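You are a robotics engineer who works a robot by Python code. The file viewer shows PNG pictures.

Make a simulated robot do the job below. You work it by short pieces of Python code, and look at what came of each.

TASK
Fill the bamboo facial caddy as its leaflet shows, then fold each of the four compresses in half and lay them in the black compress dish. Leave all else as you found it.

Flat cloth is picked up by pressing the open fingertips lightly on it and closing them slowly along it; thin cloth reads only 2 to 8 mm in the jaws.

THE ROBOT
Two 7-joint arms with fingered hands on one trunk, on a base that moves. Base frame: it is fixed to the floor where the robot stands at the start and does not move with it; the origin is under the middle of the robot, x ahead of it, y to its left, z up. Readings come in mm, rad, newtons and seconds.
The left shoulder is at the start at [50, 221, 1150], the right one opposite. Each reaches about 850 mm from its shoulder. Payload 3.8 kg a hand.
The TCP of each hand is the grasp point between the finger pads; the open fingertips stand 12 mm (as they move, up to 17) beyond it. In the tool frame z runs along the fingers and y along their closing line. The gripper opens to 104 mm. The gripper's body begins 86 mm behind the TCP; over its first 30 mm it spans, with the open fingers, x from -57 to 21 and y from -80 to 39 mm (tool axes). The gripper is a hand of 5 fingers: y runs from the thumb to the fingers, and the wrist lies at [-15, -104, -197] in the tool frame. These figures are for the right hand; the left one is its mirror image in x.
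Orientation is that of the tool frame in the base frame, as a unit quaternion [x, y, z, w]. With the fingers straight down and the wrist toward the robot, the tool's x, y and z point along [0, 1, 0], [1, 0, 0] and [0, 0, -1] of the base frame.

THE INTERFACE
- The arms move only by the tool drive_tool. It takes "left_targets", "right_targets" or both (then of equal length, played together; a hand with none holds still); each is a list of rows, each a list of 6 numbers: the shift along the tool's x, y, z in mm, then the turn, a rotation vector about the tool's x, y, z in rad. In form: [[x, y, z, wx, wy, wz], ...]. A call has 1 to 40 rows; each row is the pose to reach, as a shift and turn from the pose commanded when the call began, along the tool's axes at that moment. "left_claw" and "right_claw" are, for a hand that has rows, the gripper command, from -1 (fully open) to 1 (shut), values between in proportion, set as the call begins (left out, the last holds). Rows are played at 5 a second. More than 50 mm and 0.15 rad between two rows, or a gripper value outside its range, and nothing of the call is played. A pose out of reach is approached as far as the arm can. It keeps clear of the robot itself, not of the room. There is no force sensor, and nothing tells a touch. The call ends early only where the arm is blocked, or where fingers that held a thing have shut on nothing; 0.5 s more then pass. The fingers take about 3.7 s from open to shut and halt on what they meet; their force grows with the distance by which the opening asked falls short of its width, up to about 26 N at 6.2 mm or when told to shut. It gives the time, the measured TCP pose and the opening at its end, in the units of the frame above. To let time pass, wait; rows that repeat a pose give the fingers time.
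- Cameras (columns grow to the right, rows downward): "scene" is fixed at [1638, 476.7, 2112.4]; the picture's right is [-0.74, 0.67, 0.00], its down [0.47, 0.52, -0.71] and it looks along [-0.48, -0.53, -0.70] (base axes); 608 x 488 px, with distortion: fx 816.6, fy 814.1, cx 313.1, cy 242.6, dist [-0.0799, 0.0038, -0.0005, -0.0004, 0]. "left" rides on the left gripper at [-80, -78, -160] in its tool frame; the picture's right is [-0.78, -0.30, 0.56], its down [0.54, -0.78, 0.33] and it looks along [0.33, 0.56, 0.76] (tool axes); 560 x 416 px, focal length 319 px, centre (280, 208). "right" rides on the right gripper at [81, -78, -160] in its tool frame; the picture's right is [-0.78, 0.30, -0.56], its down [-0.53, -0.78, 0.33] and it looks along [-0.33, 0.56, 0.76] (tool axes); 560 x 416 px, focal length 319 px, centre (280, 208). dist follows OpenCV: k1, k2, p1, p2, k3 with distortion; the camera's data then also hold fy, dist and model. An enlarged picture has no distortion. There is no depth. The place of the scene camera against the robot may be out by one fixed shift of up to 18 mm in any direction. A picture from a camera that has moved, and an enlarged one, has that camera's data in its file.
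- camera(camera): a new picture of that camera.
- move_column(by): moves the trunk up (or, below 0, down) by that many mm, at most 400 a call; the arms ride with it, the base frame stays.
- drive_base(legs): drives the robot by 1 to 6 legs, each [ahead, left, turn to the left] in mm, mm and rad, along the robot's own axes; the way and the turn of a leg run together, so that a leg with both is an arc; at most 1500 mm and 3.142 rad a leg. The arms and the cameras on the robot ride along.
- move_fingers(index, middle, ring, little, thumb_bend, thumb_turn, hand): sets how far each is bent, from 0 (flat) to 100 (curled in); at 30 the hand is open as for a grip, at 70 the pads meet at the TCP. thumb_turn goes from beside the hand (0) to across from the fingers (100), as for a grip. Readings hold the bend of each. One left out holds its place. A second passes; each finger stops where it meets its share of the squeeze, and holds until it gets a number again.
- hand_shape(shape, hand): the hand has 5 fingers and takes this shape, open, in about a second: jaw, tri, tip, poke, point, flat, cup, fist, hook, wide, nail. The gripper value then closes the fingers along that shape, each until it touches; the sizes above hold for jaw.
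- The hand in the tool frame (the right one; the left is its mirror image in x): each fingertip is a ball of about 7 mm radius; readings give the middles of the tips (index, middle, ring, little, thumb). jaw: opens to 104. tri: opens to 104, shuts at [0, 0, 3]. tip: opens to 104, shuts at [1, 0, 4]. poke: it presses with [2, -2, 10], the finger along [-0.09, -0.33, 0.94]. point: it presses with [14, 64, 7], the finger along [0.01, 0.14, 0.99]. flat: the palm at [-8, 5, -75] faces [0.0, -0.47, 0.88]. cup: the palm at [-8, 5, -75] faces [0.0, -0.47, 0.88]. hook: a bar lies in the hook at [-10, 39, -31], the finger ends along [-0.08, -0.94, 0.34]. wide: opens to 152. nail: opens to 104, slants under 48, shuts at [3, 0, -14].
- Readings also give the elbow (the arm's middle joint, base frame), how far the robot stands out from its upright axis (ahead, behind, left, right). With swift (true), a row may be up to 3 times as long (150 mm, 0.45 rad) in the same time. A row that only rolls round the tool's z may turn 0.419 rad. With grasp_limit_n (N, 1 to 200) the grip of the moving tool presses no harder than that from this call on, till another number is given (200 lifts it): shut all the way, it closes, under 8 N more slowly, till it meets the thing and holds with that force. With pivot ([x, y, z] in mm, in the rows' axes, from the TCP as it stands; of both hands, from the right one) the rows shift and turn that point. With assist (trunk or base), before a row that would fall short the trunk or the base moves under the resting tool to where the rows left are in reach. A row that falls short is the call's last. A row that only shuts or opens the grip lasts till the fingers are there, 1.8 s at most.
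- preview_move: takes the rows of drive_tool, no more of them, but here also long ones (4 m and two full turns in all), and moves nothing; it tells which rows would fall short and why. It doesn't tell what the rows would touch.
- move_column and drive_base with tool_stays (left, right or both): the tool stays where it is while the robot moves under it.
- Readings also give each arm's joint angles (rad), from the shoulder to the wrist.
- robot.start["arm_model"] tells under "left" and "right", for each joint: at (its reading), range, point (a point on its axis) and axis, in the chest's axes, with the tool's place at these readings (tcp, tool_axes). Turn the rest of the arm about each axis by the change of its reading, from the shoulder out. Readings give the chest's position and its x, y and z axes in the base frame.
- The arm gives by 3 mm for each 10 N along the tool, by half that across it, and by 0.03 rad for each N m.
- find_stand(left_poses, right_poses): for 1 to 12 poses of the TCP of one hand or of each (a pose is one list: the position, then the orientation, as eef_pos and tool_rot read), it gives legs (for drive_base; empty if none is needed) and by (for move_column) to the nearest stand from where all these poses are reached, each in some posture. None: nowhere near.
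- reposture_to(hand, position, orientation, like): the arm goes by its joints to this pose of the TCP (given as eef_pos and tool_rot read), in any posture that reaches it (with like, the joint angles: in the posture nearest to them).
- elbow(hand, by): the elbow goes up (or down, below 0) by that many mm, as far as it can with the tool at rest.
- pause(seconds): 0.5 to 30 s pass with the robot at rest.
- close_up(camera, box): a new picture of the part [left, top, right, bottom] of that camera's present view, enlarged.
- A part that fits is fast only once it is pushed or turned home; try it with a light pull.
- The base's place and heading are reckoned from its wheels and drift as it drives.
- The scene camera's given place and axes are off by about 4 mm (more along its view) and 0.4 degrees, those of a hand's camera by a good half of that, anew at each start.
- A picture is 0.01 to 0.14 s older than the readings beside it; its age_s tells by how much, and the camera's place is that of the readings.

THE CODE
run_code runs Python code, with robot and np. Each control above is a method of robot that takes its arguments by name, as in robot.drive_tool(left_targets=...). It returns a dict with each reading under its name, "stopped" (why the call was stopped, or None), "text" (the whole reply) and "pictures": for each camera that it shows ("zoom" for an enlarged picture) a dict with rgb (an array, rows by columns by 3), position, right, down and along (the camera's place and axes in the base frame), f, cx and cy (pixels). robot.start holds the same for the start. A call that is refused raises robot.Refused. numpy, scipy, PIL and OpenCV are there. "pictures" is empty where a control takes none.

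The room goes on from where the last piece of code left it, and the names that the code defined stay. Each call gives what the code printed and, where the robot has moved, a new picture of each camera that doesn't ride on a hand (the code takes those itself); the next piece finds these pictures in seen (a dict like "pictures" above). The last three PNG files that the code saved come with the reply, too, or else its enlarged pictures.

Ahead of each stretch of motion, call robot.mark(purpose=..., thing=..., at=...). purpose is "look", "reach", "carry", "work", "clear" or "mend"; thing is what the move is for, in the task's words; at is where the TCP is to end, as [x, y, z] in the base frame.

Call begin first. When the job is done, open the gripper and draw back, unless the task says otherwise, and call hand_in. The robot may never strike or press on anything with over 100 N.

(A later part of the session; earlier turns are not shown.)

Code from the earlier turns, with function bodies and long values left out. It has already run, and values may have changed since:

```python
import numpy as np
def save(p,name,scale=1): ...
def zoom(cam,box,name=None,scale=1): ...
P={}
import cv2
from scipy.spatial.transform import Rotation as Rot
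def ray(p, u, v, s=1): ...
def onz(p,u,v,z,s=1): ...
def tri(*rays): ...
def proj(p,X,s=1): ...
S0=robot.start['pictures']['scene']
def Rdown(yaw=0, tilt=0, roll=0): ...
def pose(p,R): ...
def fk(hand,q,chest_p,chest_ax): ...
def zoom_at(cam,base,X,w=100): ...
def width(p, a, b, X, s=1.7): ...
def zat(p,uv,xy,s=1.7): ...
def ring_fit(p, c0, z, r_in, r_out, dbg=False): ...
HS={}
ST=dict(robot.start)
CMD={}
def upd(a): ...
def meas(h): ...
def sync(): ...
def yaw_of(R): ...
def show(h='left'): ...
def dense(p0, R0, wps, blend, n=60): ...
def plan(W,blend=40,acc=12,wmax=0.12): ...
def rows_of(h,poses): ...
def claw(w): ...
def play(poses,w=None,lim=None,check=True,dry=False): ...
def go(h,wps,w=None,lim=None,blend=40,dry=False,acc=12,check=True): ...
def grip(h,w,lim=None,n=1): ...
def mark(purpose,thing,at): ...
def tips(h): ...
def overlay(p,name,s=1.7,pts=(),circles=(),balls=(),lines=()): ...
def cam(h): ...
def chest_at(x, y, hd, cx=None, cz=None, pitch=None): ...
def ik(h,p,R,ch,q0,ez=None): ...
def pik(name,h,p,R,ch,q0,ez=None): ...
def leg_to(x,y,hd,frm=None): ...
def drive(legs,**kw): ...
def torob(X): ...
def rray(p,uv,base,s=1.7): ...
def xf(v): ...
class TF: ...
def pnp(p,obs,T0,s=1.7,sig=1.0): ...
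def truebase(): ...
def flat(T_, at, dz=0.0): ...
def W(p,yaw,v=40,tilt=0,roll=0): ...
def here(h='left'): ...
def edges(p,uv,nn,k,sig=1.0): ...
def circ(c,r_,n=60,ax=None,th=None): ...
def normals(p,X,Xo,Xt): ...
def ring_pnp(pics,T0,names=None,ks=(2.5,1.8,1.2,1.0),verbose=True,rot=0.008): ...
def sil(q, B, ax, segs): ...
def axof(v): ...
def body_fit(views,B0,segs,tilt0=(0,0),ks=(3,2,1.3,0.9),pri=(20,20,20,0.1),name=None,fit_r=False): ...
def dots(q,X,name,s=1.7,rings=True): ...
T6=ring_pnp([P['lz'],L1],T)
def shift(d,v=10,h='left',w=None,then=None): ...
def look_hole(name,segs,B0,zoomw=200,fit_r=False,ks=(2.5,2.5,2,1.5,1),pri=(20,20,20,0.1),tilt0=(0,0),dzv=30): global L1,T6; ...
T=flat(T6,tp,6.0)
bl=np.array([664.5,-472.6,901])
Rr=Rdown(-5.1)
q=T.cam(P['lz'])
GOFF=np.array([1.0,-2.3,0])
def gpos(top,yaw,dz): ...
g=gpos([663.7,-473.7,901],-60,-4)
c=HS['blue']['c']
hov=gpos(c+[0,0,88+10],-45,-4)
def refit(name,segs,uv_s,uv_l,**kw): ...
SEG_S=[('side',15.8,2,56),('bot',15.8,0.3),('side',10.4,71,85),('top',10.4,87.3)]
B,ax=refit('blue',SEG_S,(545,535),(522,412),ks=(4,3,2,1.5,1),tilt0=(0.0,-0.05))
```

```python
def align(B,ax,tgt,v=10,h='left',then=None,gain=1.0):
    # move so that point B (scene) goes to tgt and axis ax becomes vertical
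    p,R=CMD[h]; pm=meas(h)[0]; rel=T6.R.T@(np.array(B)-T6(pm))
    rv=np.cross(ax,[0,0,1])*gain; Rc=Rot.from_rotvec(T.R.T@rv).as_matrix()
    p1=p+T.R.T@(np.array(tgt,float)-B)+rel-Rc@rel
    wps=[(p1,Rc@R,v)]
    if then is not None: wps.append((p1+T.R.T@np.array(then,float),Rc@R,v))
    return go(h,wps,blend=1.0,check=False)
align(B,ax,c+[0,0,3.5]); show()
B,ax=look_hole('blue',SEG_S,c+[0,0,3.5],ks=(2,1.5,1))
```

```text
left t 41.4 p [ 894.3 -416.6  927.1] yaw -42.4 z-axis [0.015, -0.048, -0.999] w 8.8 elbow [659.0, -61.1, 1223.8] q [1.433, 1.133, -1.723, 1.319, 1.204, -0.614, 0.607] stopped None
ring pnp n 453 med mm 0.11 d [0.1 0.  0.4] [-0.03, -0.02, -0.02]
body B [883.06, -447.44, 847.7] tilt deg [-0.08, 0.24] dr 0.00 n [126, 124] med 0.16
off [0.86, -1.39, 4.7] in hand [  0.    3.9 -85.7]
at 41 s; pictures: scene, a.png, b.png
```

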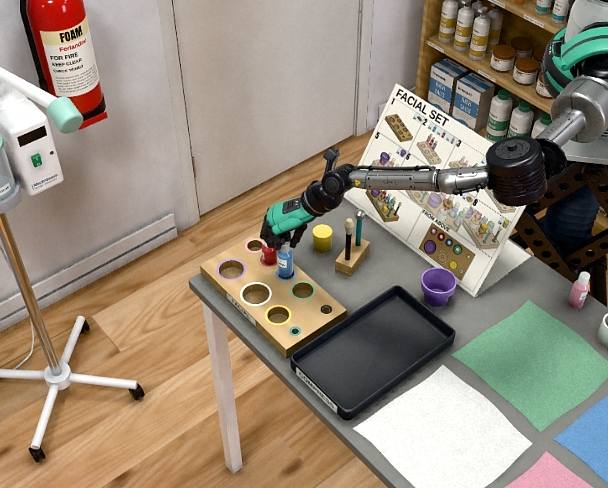

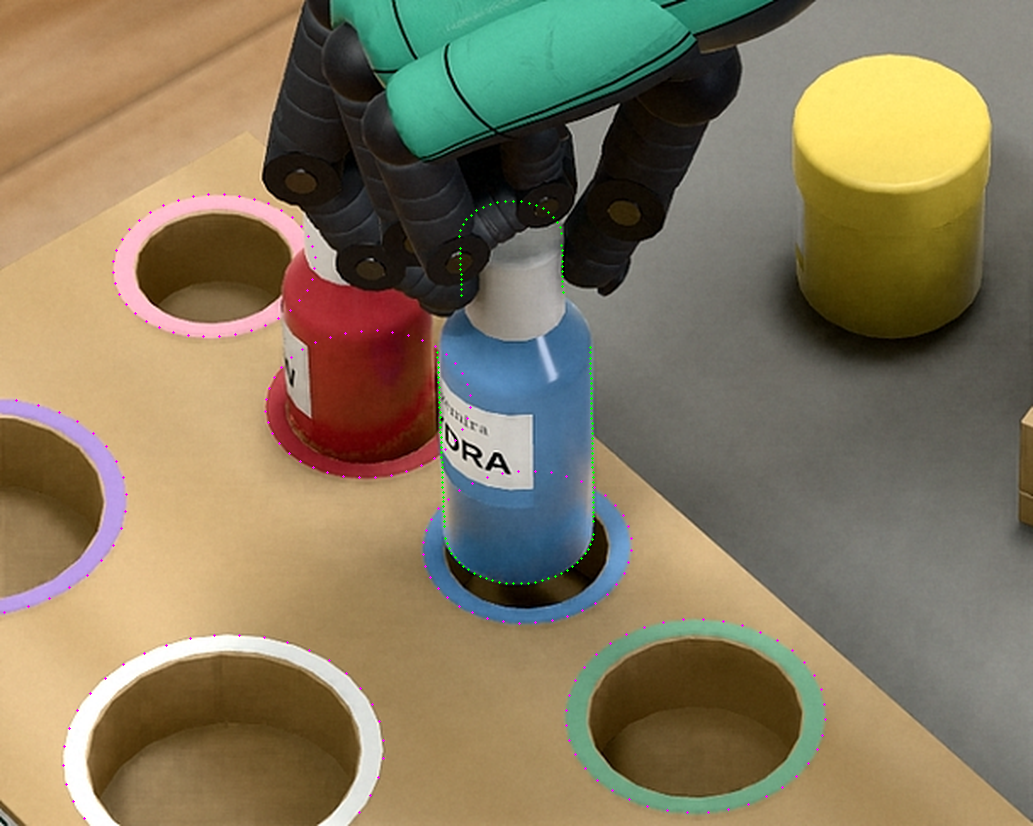

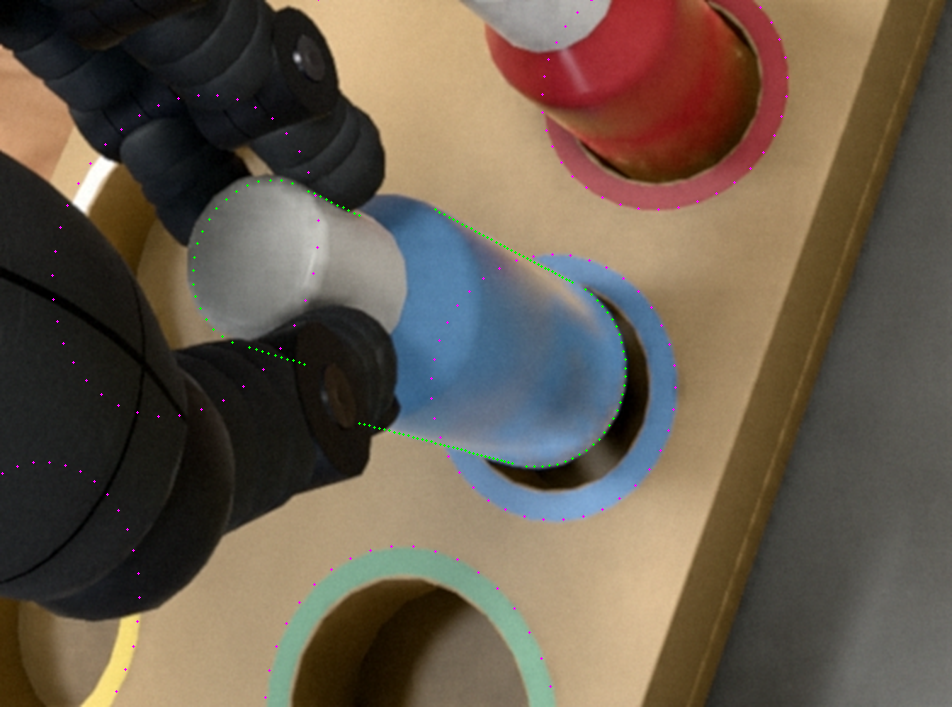

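```python
print('meas-cmd',T.R@(meas('left')[0]-CMD['left'][0]),np.degrees(Rot.from_matrix(meas('left')[1]@CMD['left'][1].T).as_rotvec()).round(2).tolist())
shift([-0.8,1.3,-2.2],v=9,then=[0,0,-24]); show()
print('meas-cmd',T.R@(meas('left')[0]-CMD['left'][0]))
P['sz']=zoom_at('scene',S0,c+[0,0,40],102)
print(body_fit([P['sz']],np.r_[c[:2],821.5],[('side',15.8,25,55)],pri=(.3,.3,.3,.02),name=['a.png']))
L1=cam('left'); P['lz']=zoom_at('left',T.cam(L1),c+[0,0,30],200); save(P['lz'],'b.png',1.7)
for hd,bx in ((-10,130),(-20,130),(0,130)):
    ch=chest_at(bx,-215,hd); print(hd)
    for n,p,y in [('pink',[466,10,891],-30),('toner',[503,218,920],-5),('jar',[480,117,850],-15),('lid',[492,302,835],5),('bowl',[675,-200,855],-40)]:
        pik(n,'left',p,Rdown(y),ch,np.array(ST['left_joint angles']),1220)
```

```text
meas-cmd [ 0.  -0.4  0.2] [-0.12, -0.06, 0.04]
left t 42.6 p [ 893.4 -414.9  901.5] yaw -42.4 z-axis [0.016, -0.047, -0.999] w 9.1 elbow [657.9, -67.0, 1215.0] q [1.382, 1.107, -1.726, 1.283, 1.183, -0.562, 0.627] stopped None
meas-cmd [-0.   0.   0.8]
body B [880.67, -446.02, 821.5] tilt deg [-0.09, -0.04] dr -0.00 n [38] med 0.14
(array([ 880.7, -446. ,  821.5]), array([-0., -0.,  1.]))
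-10
pink         err 0.0 q [1.79, 1.91, -2.42, 2.45, 0.63, -0.62, 0.56] sh [ 191.   -3. 1256.] el [ 168.  287. 1220.] wr [ 383.   75. 1088.]
toner        err 0.0 q [1.75, 2.2, -2.09, 2.14, 1.18, -0.64, 0.15] sh [ 191.   -3. 1256.] el [  89.  269. 1220.] wr [ 400.  242. 1117.]
jar          err 0.0 q [1.74, 2.03, -2.4, 2.23, 0.64, -0.47, 0.58] sh [ 191.   -3. 1256.] el [ 131.  282. 1220.] wr [ 383.  158. 1047.]
lid          err 0.0 q [1.74, 2.09, -2.31, 1.81, 1.17, -0.34, 0.21] sh [ 191.   -3. 1256.] el [ 118.  279. 1220.] wr [ 387.  308. 1032.]
bowl         err 0.0 q [1.52, 0.7, -2.04, 1.6, 0.94, -0.5, 0.82] sh [ 191.   -3. 1256.] el [ 455.  119. 1220.] wr [ 605. -121. 1052.]
-20
pink         err 15.3 q [1.69, 2.23, -2.37, 2.46, 0.72, -0.54, 0.36] sh [ 227.  -17. 1256.] el [ 160.  267. 1222.] wr [ 395.   85. 1079.]
toner        err 0.0 q [1.71, 2.52, -2.05, 2.18, 1.26, -0.63, -0.01] sh [ 227.  -17. 1256.] el [  88.  239. 1221.] wr [ 400.  242. 1117.]
jar          err 0.0 q [1.69, 2.38, -2.37, 2.28, 0.74, -0.44, 0.36] sh [ 227.  -17. 1256.] el [ 119.  254. 1220.] wr [ 383.  158. 1047.]
lid          err 0.3 q [1.2, 2.14, -2.14, 1.83, 2.81, 0.03, -1.18] sh [ 227.  -17. 1256.] el [ 193.  272. 1296.] wr [ 387.  308. 1032.]
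bowl         err 0.0 q [1.49, 0.97, -2.01, 1.76, 0.78, -0.55, 0.94] sh [ 227.  -17. 1256.] el [ 477.  132. 1220.] wr [ 605. -121. 1052.]
0
pink         err 0.0 q [0.11, 1.52, -0.69, 2.36, 0.67, -0.61, 0.65] sh [ 153.    4. 1256.] el [ 179.  295. 1225.] wr [ 383.   75. 1088.]
toner        err 0.0 q [1.88, 1.89, -2.21, 2.07, 1.15, -0.64, 0.25] sh [ 153.    4. 1256.] el [  91.  289. 1220.] wr [ 400.  242. 1117.]
jar          err 0.0 q [1.86, 1.68, -2.52, 2.16, 0.61, -0.46, 0.75] sh [ 153.    4. 1256.] el [ 145.  296. 1229.] wr [ 383.  159. 1047.]
lid          err 0.0 q [1.9, 1.79, -2.47, 1.75, 1.12, -0.35, 0.35] sh [ 153.    4. 1256.] el [ 117.  293. 1221.] wr [ 387.  308. 1032.]
bowl         err 0.0 q [1.54, 0.43, -2.07, 1.41, 1.15, -0.45, 0.64] sh [ 153.    4. 1256.] el [ 428.  100. 1220.] wr [ 605. -121. 1052.]
at 43 s; pictures: scene, a.png, b.png
```

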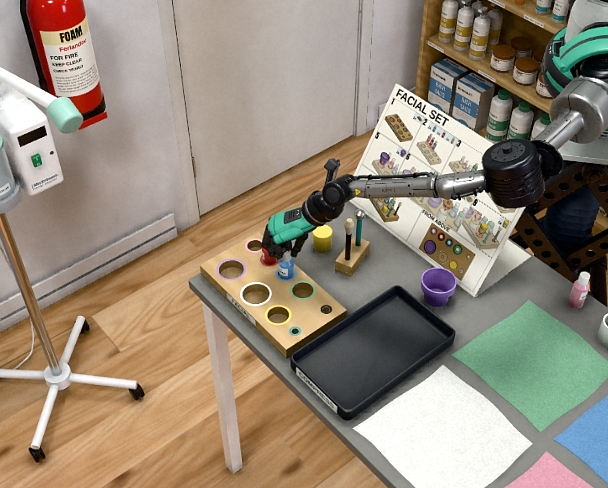

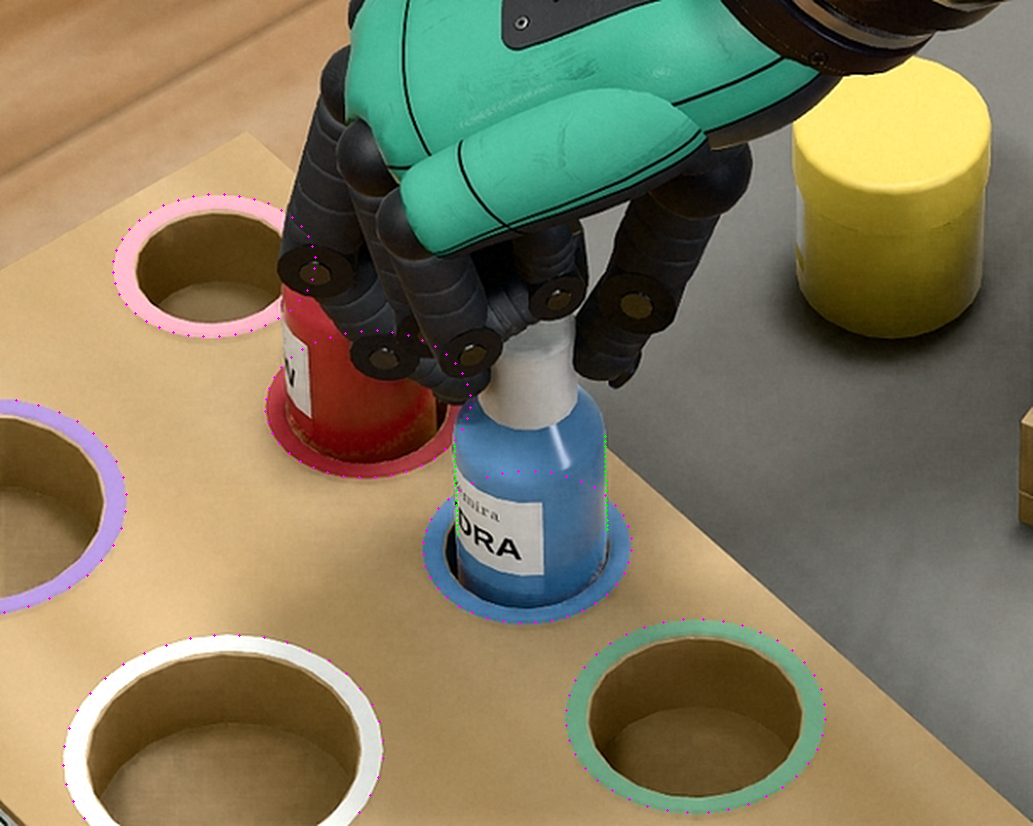

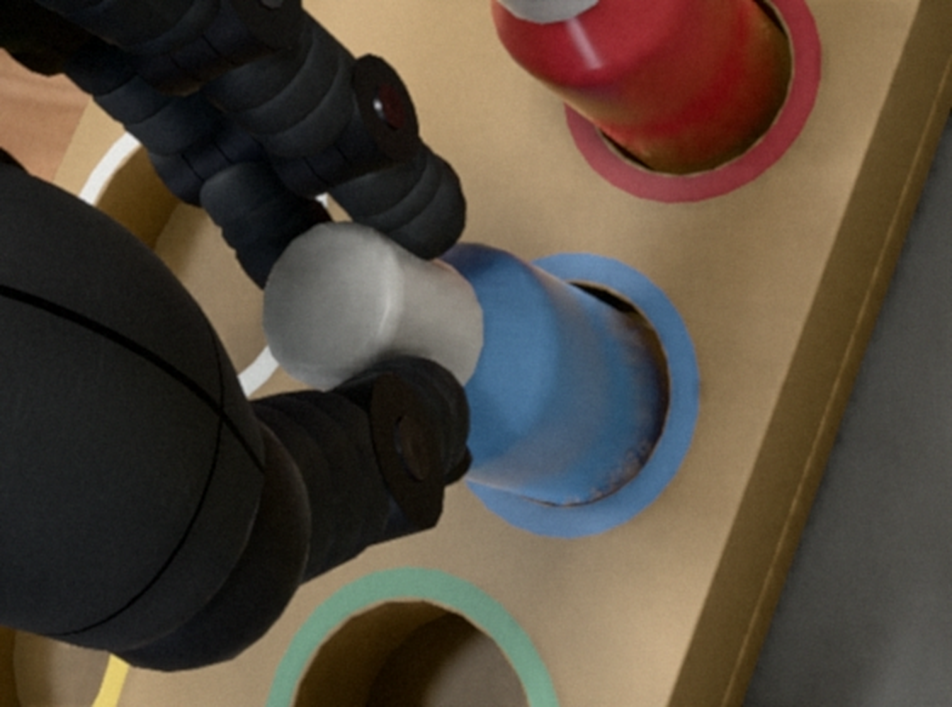

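```python
tp=np.array(ST['left_eef_pos'])
mark('clear','blue bottle',tp+[0,0,90])
grip('left',40)
go('left',[W([c[0]+1,c[1]-3,950],-45,25),W([850,-410,1010],-60)],w=48,blend=25); show()
KTH=1.048
def drive_true(x,y,hd,**kw):
    # drive by one arc to a place in the scene frame, and carry T along by the drift seen so far
    global T,T6
    tb=truebase(); b0=np.array(ST['robot x, y, heading'],float)
    lg=leg_to(x,y,hd,frm=[tb[0],tb[1],np.radians(tb[2])]); lg[2]/=KTH
    a=drive([lg],**kw); b1=np.array(ST['robot x, y, heading'],float)
    dth=(b1[2]-b0[2])*(KTH-1)
    c1=T([b1[0],b1[1],0]); Rn=Rot.from_euler('z',dth).as_matrix()
    def rot(Tx): 
        cc=Tx([b1[0],b1[1],850]); return TF(Rn@Tx.R,Rn@(Tx.t-cc)+cc)
    T=rot(T); T6=rot(T6); print('true base guess',truebase()); return a
pk=np.array([466,10,901.])
mark('reach','pink bottle',[466,12,891])
drive_true(90,-215,-3); show()
L1=cam('left'); 
CL={'g1':[532.9,-64.3,814],'g2':[768.2,-77.4,814],'g3':[781,154.1,814],'w1':[796.5,-73.3,814],'w2':[1030.9,-87.4,814],'w3':[810.2,158.8,814],'b':[775.6,178.2,814],'p':[804.2,185.2,814]}
overlay(T.cam(L1),'a.png',pts=list(CL.values()))
```

```text
left t 46.0 p [ 859.4 -377.2 1004.4] yaw -57.5 z-axis [0.001, -0.002, -1.0] w 46.2 elbow [645.8, -1.9, 1244.8] q [1.517, 1.349, -1.604, 1.55, 1.454, -0.798, 0.159] stopped None
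base [90.8, -217.6, -0.086] stands [610.0, 380.0, 560.0, 540.0] chest [75.0, -212.7, 1257.3] stopped None
true base guess [np.float64(88.3), np.float64(-217.1), np.float64(-5.2)]
left t 48.7 p [ 671.4  176.2 1003.7] yaw -10.0 z-axis [0.0, 0.0, -1.0] w 46.2 elbow [250.2, 273.3, 1245.2] q [1.515, 1.347, -1.604, 1.546, 1.456, -0.798, 0.157] stopped None
at 49 s; pictures: scene, a.png
```

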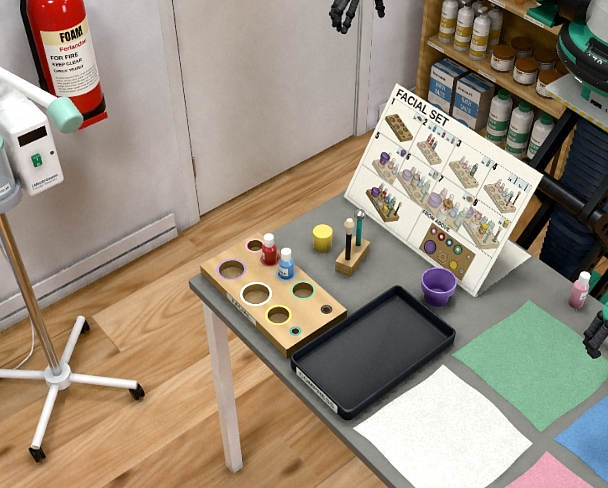

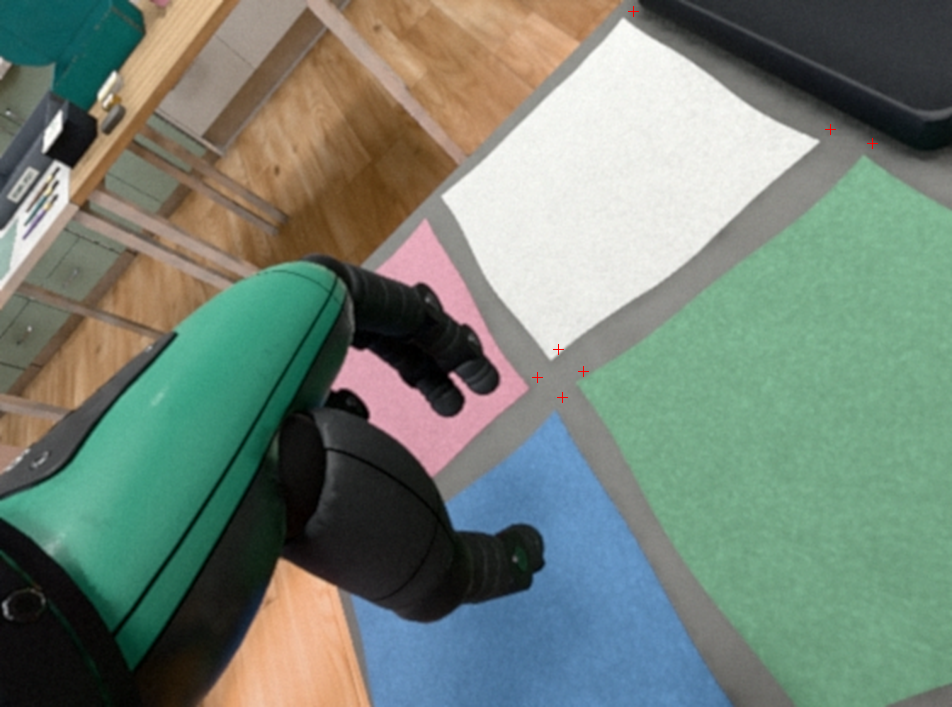

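```python
T6=pnp(L1,[(CL['g2'],(863,155)),(CL['g3'],(576,381)),(CL['w1'],(820,141)),(CL['w2'],(624,18)),(CL['w3'],(551,360)),(CL['b'],(555,410)),(CL['p'],(530,387))],T)
print('w4',onz(T6.cam(L1),441,197,814,1.7),'p2',onz(T6.cam(L1),425,218,814,1.7))
T=flat(T6,[600,100,900],6.0); print(truebase())
go('left',[W(pk+[35,25,75],-22),W(pk+[0,-2,34],-25,25)],blend=30); show()
L1=cam('left'); P['lz']=zoom_at('left',T.cam(L1),pk-[0,0,25],200)
overlay(T.cam(P['lz']),'b.png',circles=[(pk,10.3),(pk-[0,0,88],15.8)],balls=[(T(t),7) for t in tips('left')])
save(L1,'a.png',1.7)
```

```text
pnp res px [-0.1, -0.1, -0.2, 0.7, 0.3, -0.3, 0.3, 0.6, -0.2, -0.1, 0.2, -0.9, -0.3, 0.3] d [ 4.9 -9.3 -0.1] [-0.26, 0.13, 0.31]
w4 [1047.5  146.   814. ] p2 [1042.9  172.7  814. ]
[np.float64(90.4), np.float64(-223.6), np.float64(-5.4)]
left t 51.3 p [463.4  17.1 929.4] yaw -24.3 z-axis [0.002, 0.001, -1.0] w 46.2 elbow [163.9, 296.1, 1249.0] q [1.278, 1.646, -1.733, 2.4, 0.747, -0.684, 0.757] stopped None
at 51 s; pictures: scene, b.png, a.png
```

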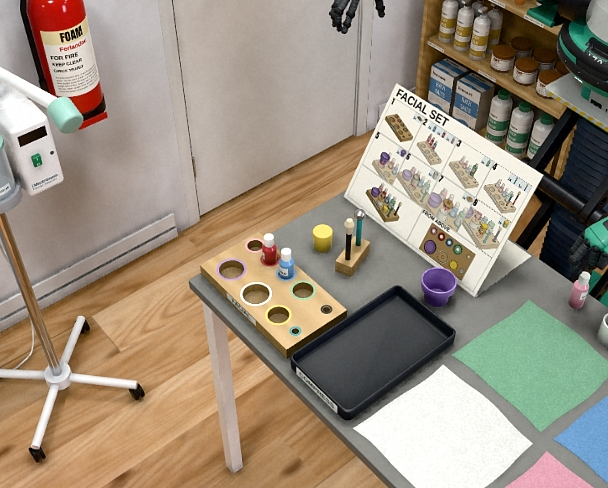

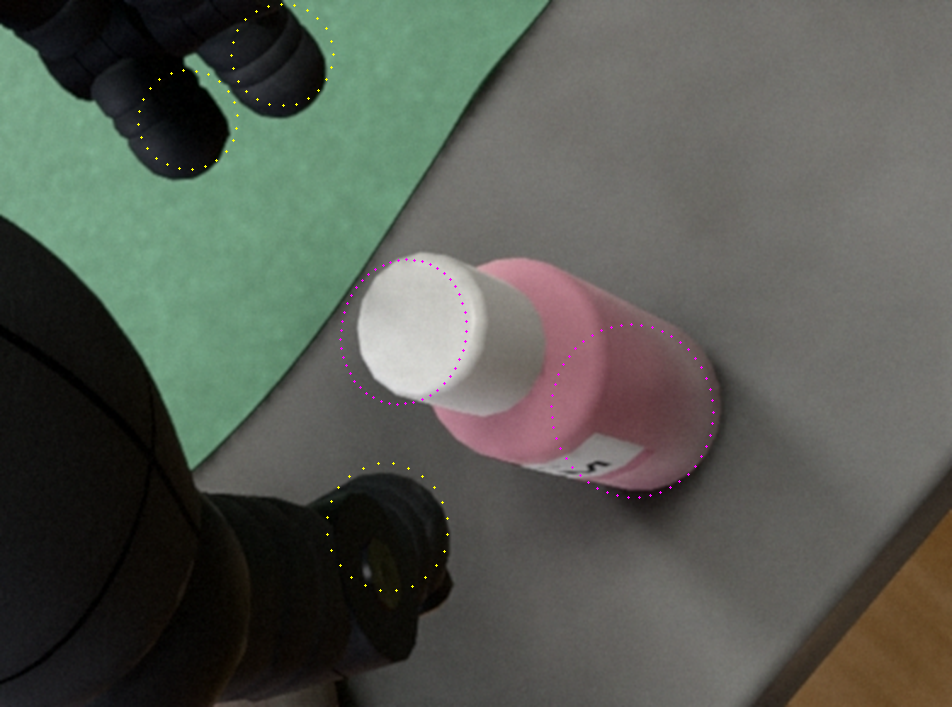

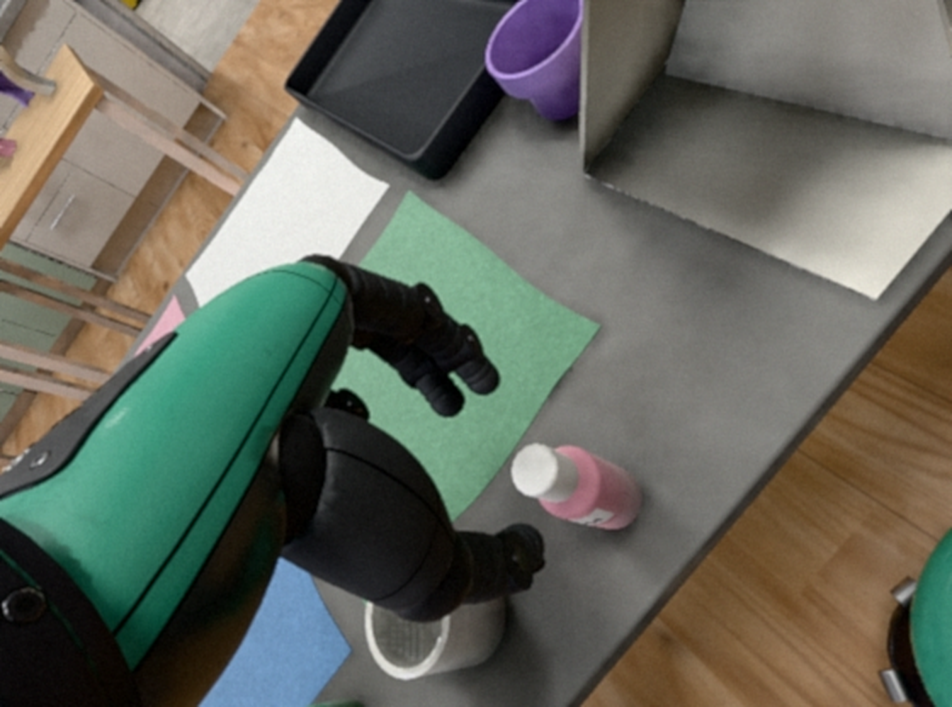

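```python
q=T.cam(P['lz'])
t0=onz(q,422,326,901,1.7); print(t0)
Bb,axb=body_fit([q],t0-[0,0,88],SEG_S,pri=(20,20,2,0.003),name=['b.png'])
top=Bb+axb*88; print(top)
g=gpos([t0[0],t0[1],901],-25,-4)
go('left',[W(g,-25,14)]); grip('left',0,lim=12); show(); print(ST['left_fingertips'])
c=HS['pink']['c']
mark('carry','pink bottle',T.inv()(c+[0,0,62]))
go('left',[W(g+[0,0,60],-25,25),W([720,140,1025],-8)],blend=45); show()
L1=cam('left'); overlay(T.cam(L1),'a.png',pts=list(CL.values()))
```

```text
[463.9   7.5 901. ]
body B [465.11, 7.83, 815.54] tilt deg [-1.34, -0.56] dr -0.00 n [142] med 0.06
[463.1   7.  903.5]
left t 54.7 p [463.2  14.8 891.4] yaw -24.3 z-axis [0.001, 0.003, -1.0] w 11.5 elbow [182.1, 293.0, 1239.0] q [1.21, 1.573, -1.785, 2.33, 0.576, -0.628, 0.881] stopped None
[[-8.9, 11.8, 5.3], [8.7, 14.4, 3.8], [25.1, -7.4, -61.0], [35.7, -8.1, -65.8], [-0.1, -14.1, 2.9]]
left t 57.8 p [ 716.8  151.6 1019.1] yaw -7.4 z-axis [-0.003, 0.0, -1.0] w 12.0 elbow [295.1, 249.0, 1244.0] q [1.529, 1.175, -1.567, 1.388, 1.415, -0.859, 0.229] stopped None
at 58 s; pictures: scene, b.png, a.png
```

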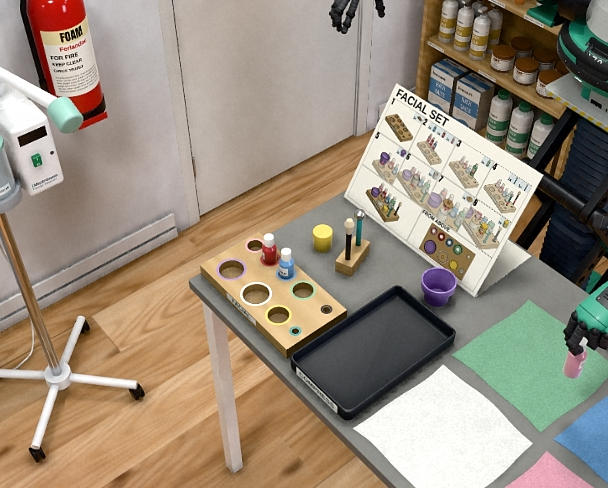

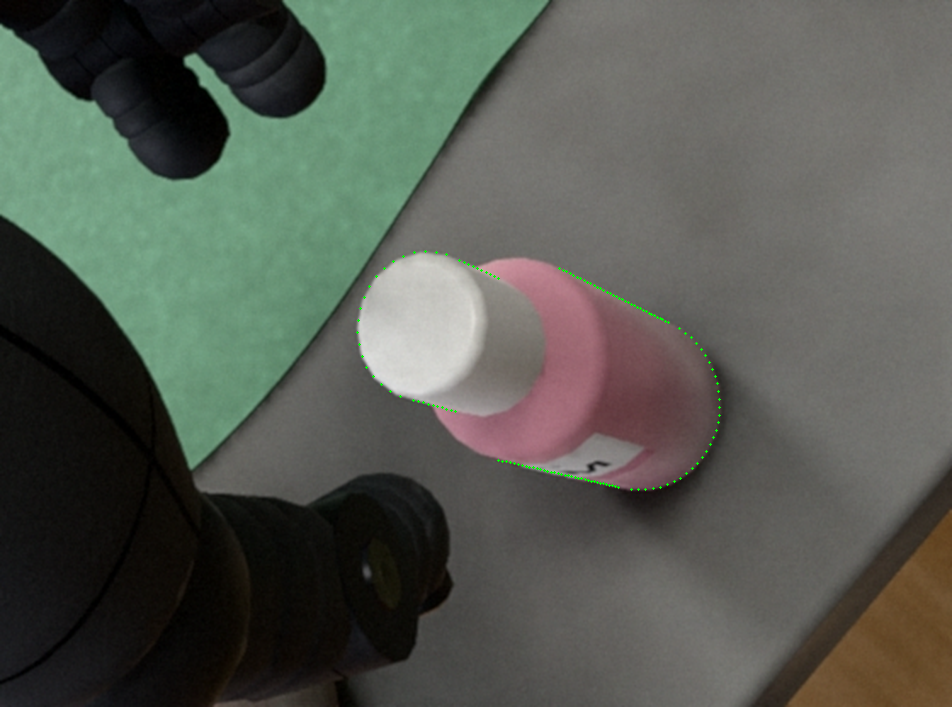

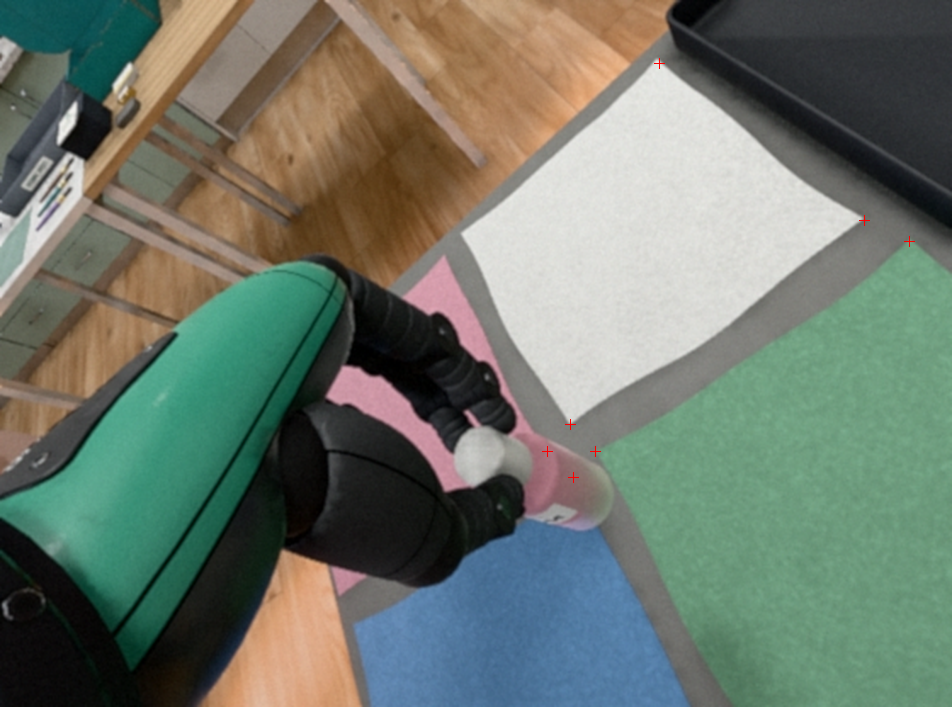

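```python
print('pink far corner',onz(T.cam(L1),338,597,814,1.7),'blue',onz(T.cam(L1),354,624,814,1.7))
def drive_true(x,y,hd,**kw):
    global T,T6
    tb=truebase(); b0=np.array(ST['robot x, y, heading'],float)
    lg=leg_to(x,y,hd,frm=[tb[0],tb[1],np.radians(tb[2])])
    a=drive([lg],**kw); b1=np.array(ST['robot x, y, heading'],float)
    dth=(b1[2]-b0[2])*(KTH-1); Rn=Rot.from_euler('z',dth).as_matrix()
    def rot(Tx): 
        cc=Tx([(b1[0]+b0[0])/2,(b1[1]+b0[1])/2,850]); return TF(Rn@Tx.R,Rn@(Tx.t-cc)+cc)
    T=rot(T); T6=rot(T6); print('true base guess',truebase()); return a
drive_true(168,-212,-59); show()
L1=cam('left'); overlay(T.cam(L1),'a.png',s=1.7,circles=[(HS[k]['c'],HS[k]['do']/2) for k in HS])
```

```text
pink far corner [817.  421.6 814. ] blue [787.9 412.  814. ]
base [168.9, -199.3, -0.976] stands [640.0, 340.0, 540.0, 540.0] chest [159.4, -186.4, 1257.6] stopped None
true base guess [np.float64(169.0), np.float64(-207.6), np.float64(-58.9)]
left t 60.9 p [ 846.8 -456.3 1019.2] yaw -58.4 z-axis [-0.001, 0.004, -1.0] w 12.2 elbow [657.0, -67.1, 1243.8] q [1.529, 1.176, -1.567, 1.391, 1.414, -0.859, 0.23] stopped None
at 61 s; pictures: scene, a.png
```

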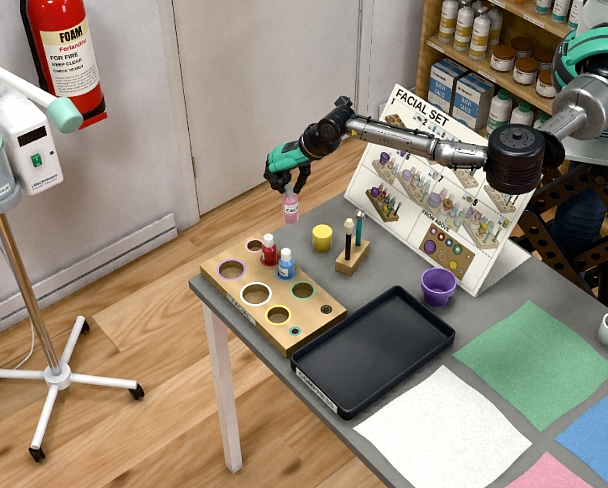

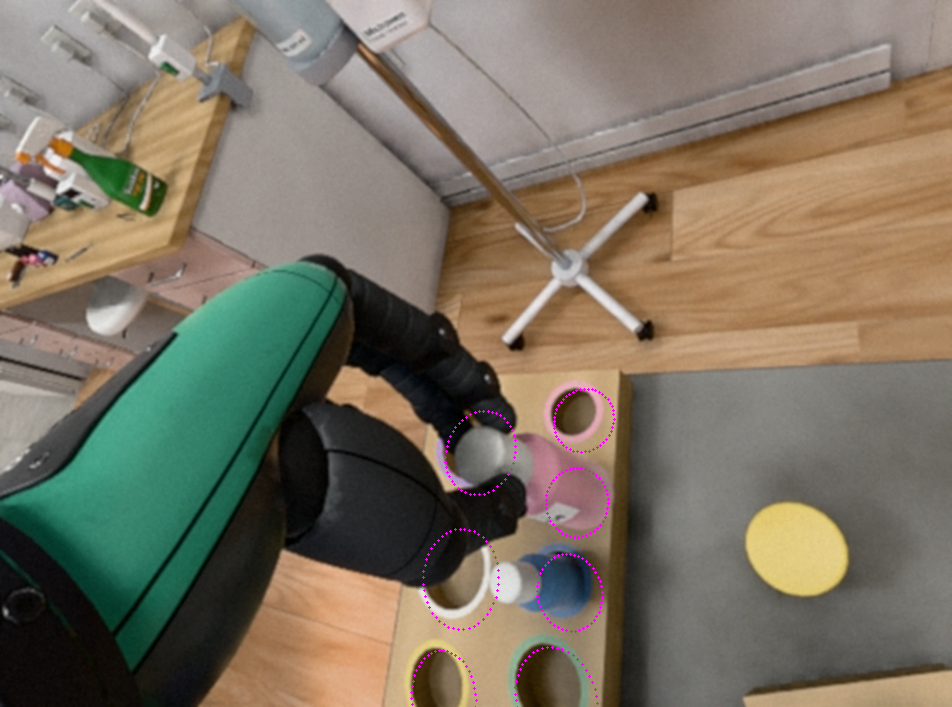

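```python
def coarse(p,T0,names,rng=30):
    img=p['rgb'].astype(np.float32); q=T0.cam(p); H,W_=img.shape[:2]; best=(-1,0,0)
    ch=img/(img.sum(2,keepdims=True)+20)
    Xm=np.vstack([circ(HS[n]['c'],HS[n]['do']/2-2.3,30) for n in names]); Xo=np.vstack([circ(HS[n]['c'],HS[n]['do']/2+2.5,30) for n in names])
    wood=(img[...,0]>90)&(img[...,0]>img[...,2]+25)&(img[...,1]>0.68*img[...,0])&(img[...,0]>img[...,1]); br=img.max(2)>110
    for dx in np.arange(-rng,rng+.1,1.5):
        for dy in np.arange(-rng,rng+.1,1.5):
            a=proj(q,Xm-[dx,dy,0]).round().astype(int); b=proj(q,Xo-[dx,dy,0]).round().astype(int)
            ok=(a.min(1)>=0)&(b.min(1)>=0)&(a[:,0]<W_)&(b[:,0]<W_)&(a[:,1]<H)&(b[:,1]<H); a=a[ok];b=b[ok]
            s=(np.minimum(np.linalg.norm(ch[a[:,1],a[:,0]]-ch[b[:,1],b[:,0]],axis=1),0.08)*wood[b[:,1],b[:,0]]*br[a[:,1],a[:,0]]).sum()
            if s>best[0]: best=(s,dx,dy)
    print('coarse',np.round(best,1)); return TF(T0.R,T0.t+[best[1],best[2],0])
def reloc(names,rng=30):
    global T,T6,L1
    L1=cam('left'); T6=ring_pnp([L1],coarse(L1,T6,names,rng),names=names,ks=(3,2,1.5,1))
    T=flat(T6,T6.inv()([900,-450,900]),6.0); print(truebase())
    overlay(T6.cam(L1),'c.png',s=1.7,circles=[(HS[k]['c'],HS[k]['do']/2) for k in HS])
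reloc(['pink','purple','white','green','yellow','blue'])
```

```text
coarse [ 6.3 -6.   6. ]
ring pnp n 205 med mm 0.14 d [ 8.1 -6.2  7.3] [-0.2, 1.15, 1.53]
[np.float64(164.1), np.float64(-200.4), np.float64(-59.0)]
at 61 s; pictures: c.png
```

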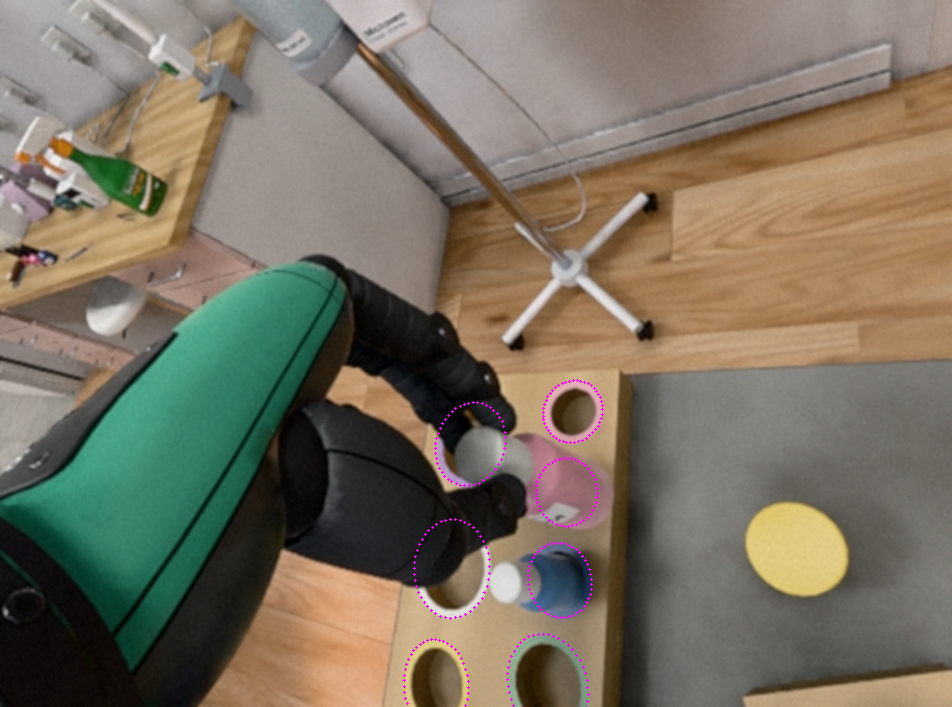

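```python
hov=c+[0,-5,84+11]
go('left',[W([hov[0]-4,hov[1]+2,1010],-46),W(hov,-45,18)],blend=30); show()
def auto_body(name,segs,B0,rng=8,tilts=((0,0),),**kw):
    # coarse search of the body's place by edge strength in both views, then the fine fit
    views=[P['sz'],T6.cam(P['lz'])]; G=[]
    for q in views:
        im=cv2.GaussianBlur(q['rgb'].astype(np.float32),(0,0),1.6)
        G.append((cv2.Sobel(im,cv2.CV_32F,1,0,ksize=3)/8,cv2.Sobel(im,cv2.CV_32F,0,1,ksize=3)/8))
    best=(-1,None,None)
    for tl in tilts:
        ax=axof([0,0,0,*tl]); S=[]
        for i,q in enumerate(views):
            X,O,Tt=sil(q,np.array(B0,float),ax,segs[i] if isinstance(segs[0],list) else segs); S.append((X,normals(q,X,O,Tt)[1]))
        g=np.arange(-rng,rng+.1,1.0)
        for dx in g:
            for dy in g:
                for dz in np.arange(-5,5.1,1.0):
                    s=0
                    for q,(gx,gy),(X,nn) in zip(views,G,S):
                        uv=proj(q,X+[dx,dy,dz]).round().astype(int); u=np.clip(uv[:,0],0,gx.shape[1]-1);v=np.clip(uv[:,1],0,gx.shape[0]-1)
                        s+=np.minimum(np.linalg.norm(gx[v,u]*nn[:,:1]+gy[v,u]*nn[:,1:],axis=1),8).mean()
                    if s>best[0]: best=(s,np.array(B0)+[dx,dy,dz],tl)
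    print('coarse body',round(best[0],1),best[1],best[2])
    B,ax=body_fit(views,best[1],segs,name=['a.png','b.png'],tilt0=best[2],**kw)
    print('off',(B-HS[name]['c']).round(2).tolist(),'in hand',B-T6(ST['left_eef_pos'])); return B,ax
def pics_hole(name,zoomw=200,dzv=30,names=None,zs=102,dzs=40):
    global T6,L1
    c=HS[name]['c']; L1=cam('left')
    P['lz']=zoom_at('left',T.cam(L1),c+[0,0,dzv],zoomw); P['sz']=zoom_at('scene',S0,c+[0,0,dzs],zs)
    T6=ring_pnp([P['lz'],L1],T6,names=names)
pics_hole('pink')
TL=[(0,0),(.04,0),(-.04,0),(0,.04),(0,-.04)]
B,ax=auto_body('pink',SEG_S,c+[0,0,10],tilts=TL,ks=(2,1.5,1))
```

```text
left t 63.5 p [ 901.2 -520.8  932. ] yaw -41.8 z-axis [0.003, -0.003, -1.0] w 11.5 elbow [641.0, -180.9, 1202.1] q [1.379, 0.764, -1.552, 0.808, 1.283, -0.735, 0.435] stopped None
ring pnp n 226 med mm 0.1 d [0.4 1.4 1. ] [0.03, -0.54, -0.34]
coarse body 12.3 [ 879.  -559.2  852. ] (0, 0)
body B [879.29, -558.91, 851.51] tilt deg [-0.39, -1.04] dr 0.00 n [118, 130] med 0.17
off [1.31, -2.74, 8.51] in hand [ -1.    3.3 -86.1]
at 64 s; pictures: scene, a.png, b.png
```

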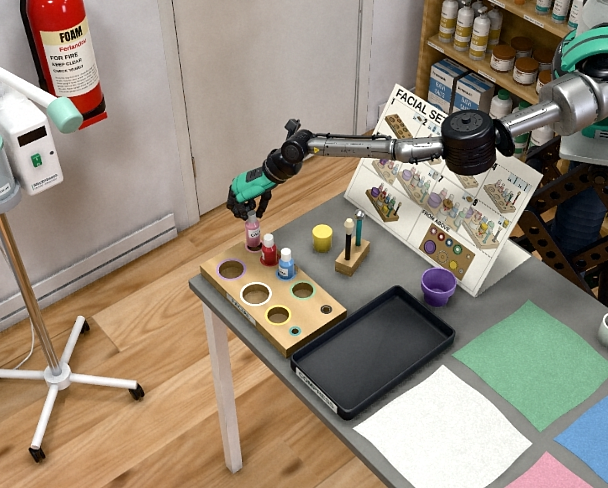

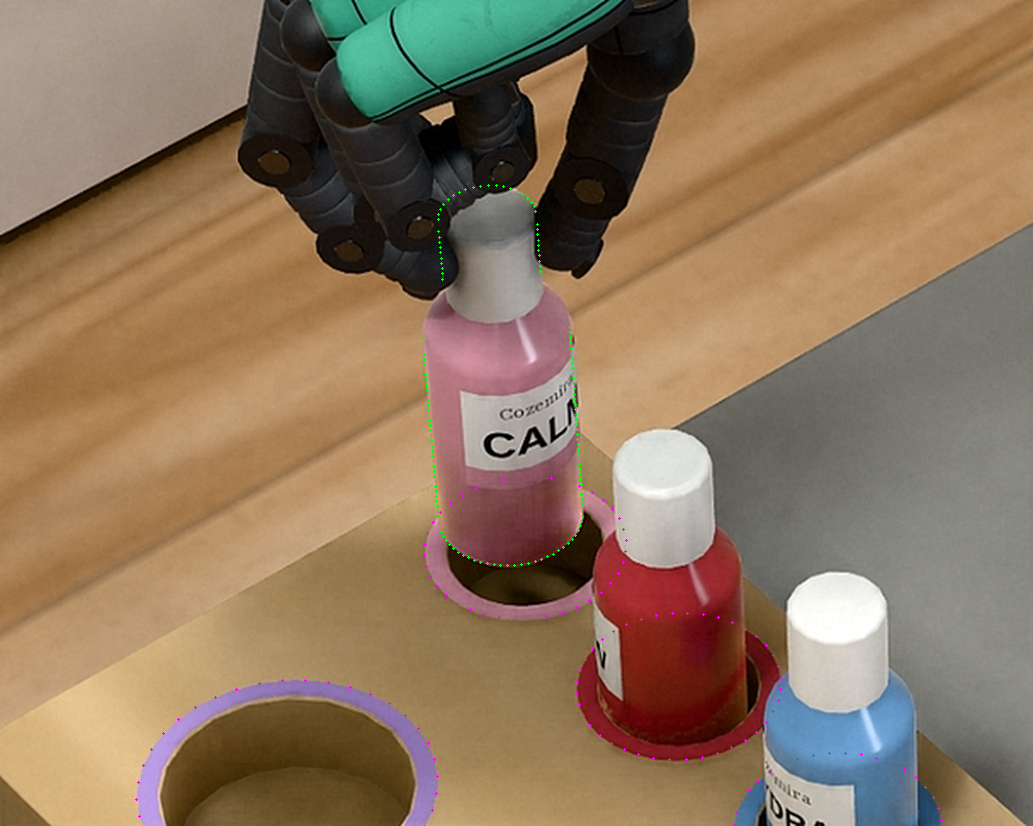

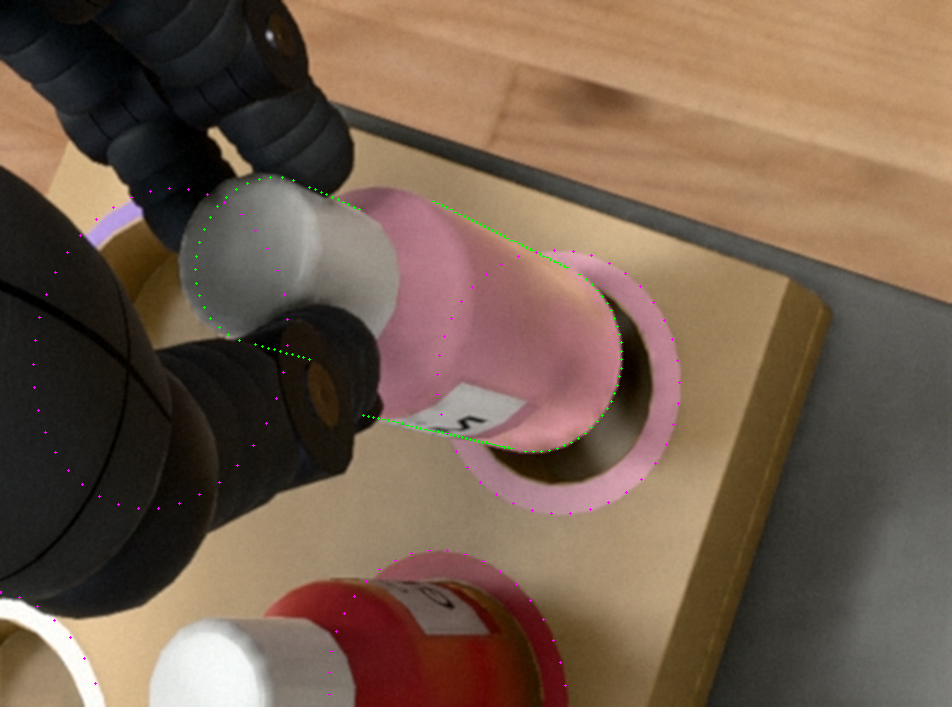

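```python
shift(c+[0,0,3]-B)
pics_hole('pink')
B,ax=body_fit([P['sz'],T6.cam(P['lz'])],c+[0,0,3],SEG_S[:2],ks=(2,1.5,1),name=['a.png','b.png']); d=B-c; print(d.round(2).tolist())
if np.linalg.norm(d[:2])<1.6:
    shift([-d[0]*.8,-d[1]*.8,-1.5],v=9,then=[0,0,-(d[2]+21.6-1.5)]); show(); print('meas-cmd',T.R@(meas('left')[0]-CMD['left'][0]))
    P['sz']=zoom_at('scene',S0,c+[0,0,40],102); save(P['sz'],'c.png',1.7)
```

```text
ring pnp n 214 med mm 0.09 d [0.  0.4 0. ] [-0.06, -0.08, -0.01]
body B [878.14, -556.67, 847.04] tilt deg [-1.2, -0.97] dr -0.00 n [98, 99] med 0.14
[0.16, -0.51, 4.04]
left t 66.0 p [ 899.6 -517.5  902.3] yaw -41.8 z-axis [0.004, -0.005, -1.0] w 11.5 elbow [637.0, -187.0, 1192.1] q [1.347, 0.737, -1.602, 0.761, 1.319, -0.663, 0.433] stopped None
meas-cmd [-0.1  0.   1.5]
at 66 s; pictures: scene, a.png, b.png, c.png
```

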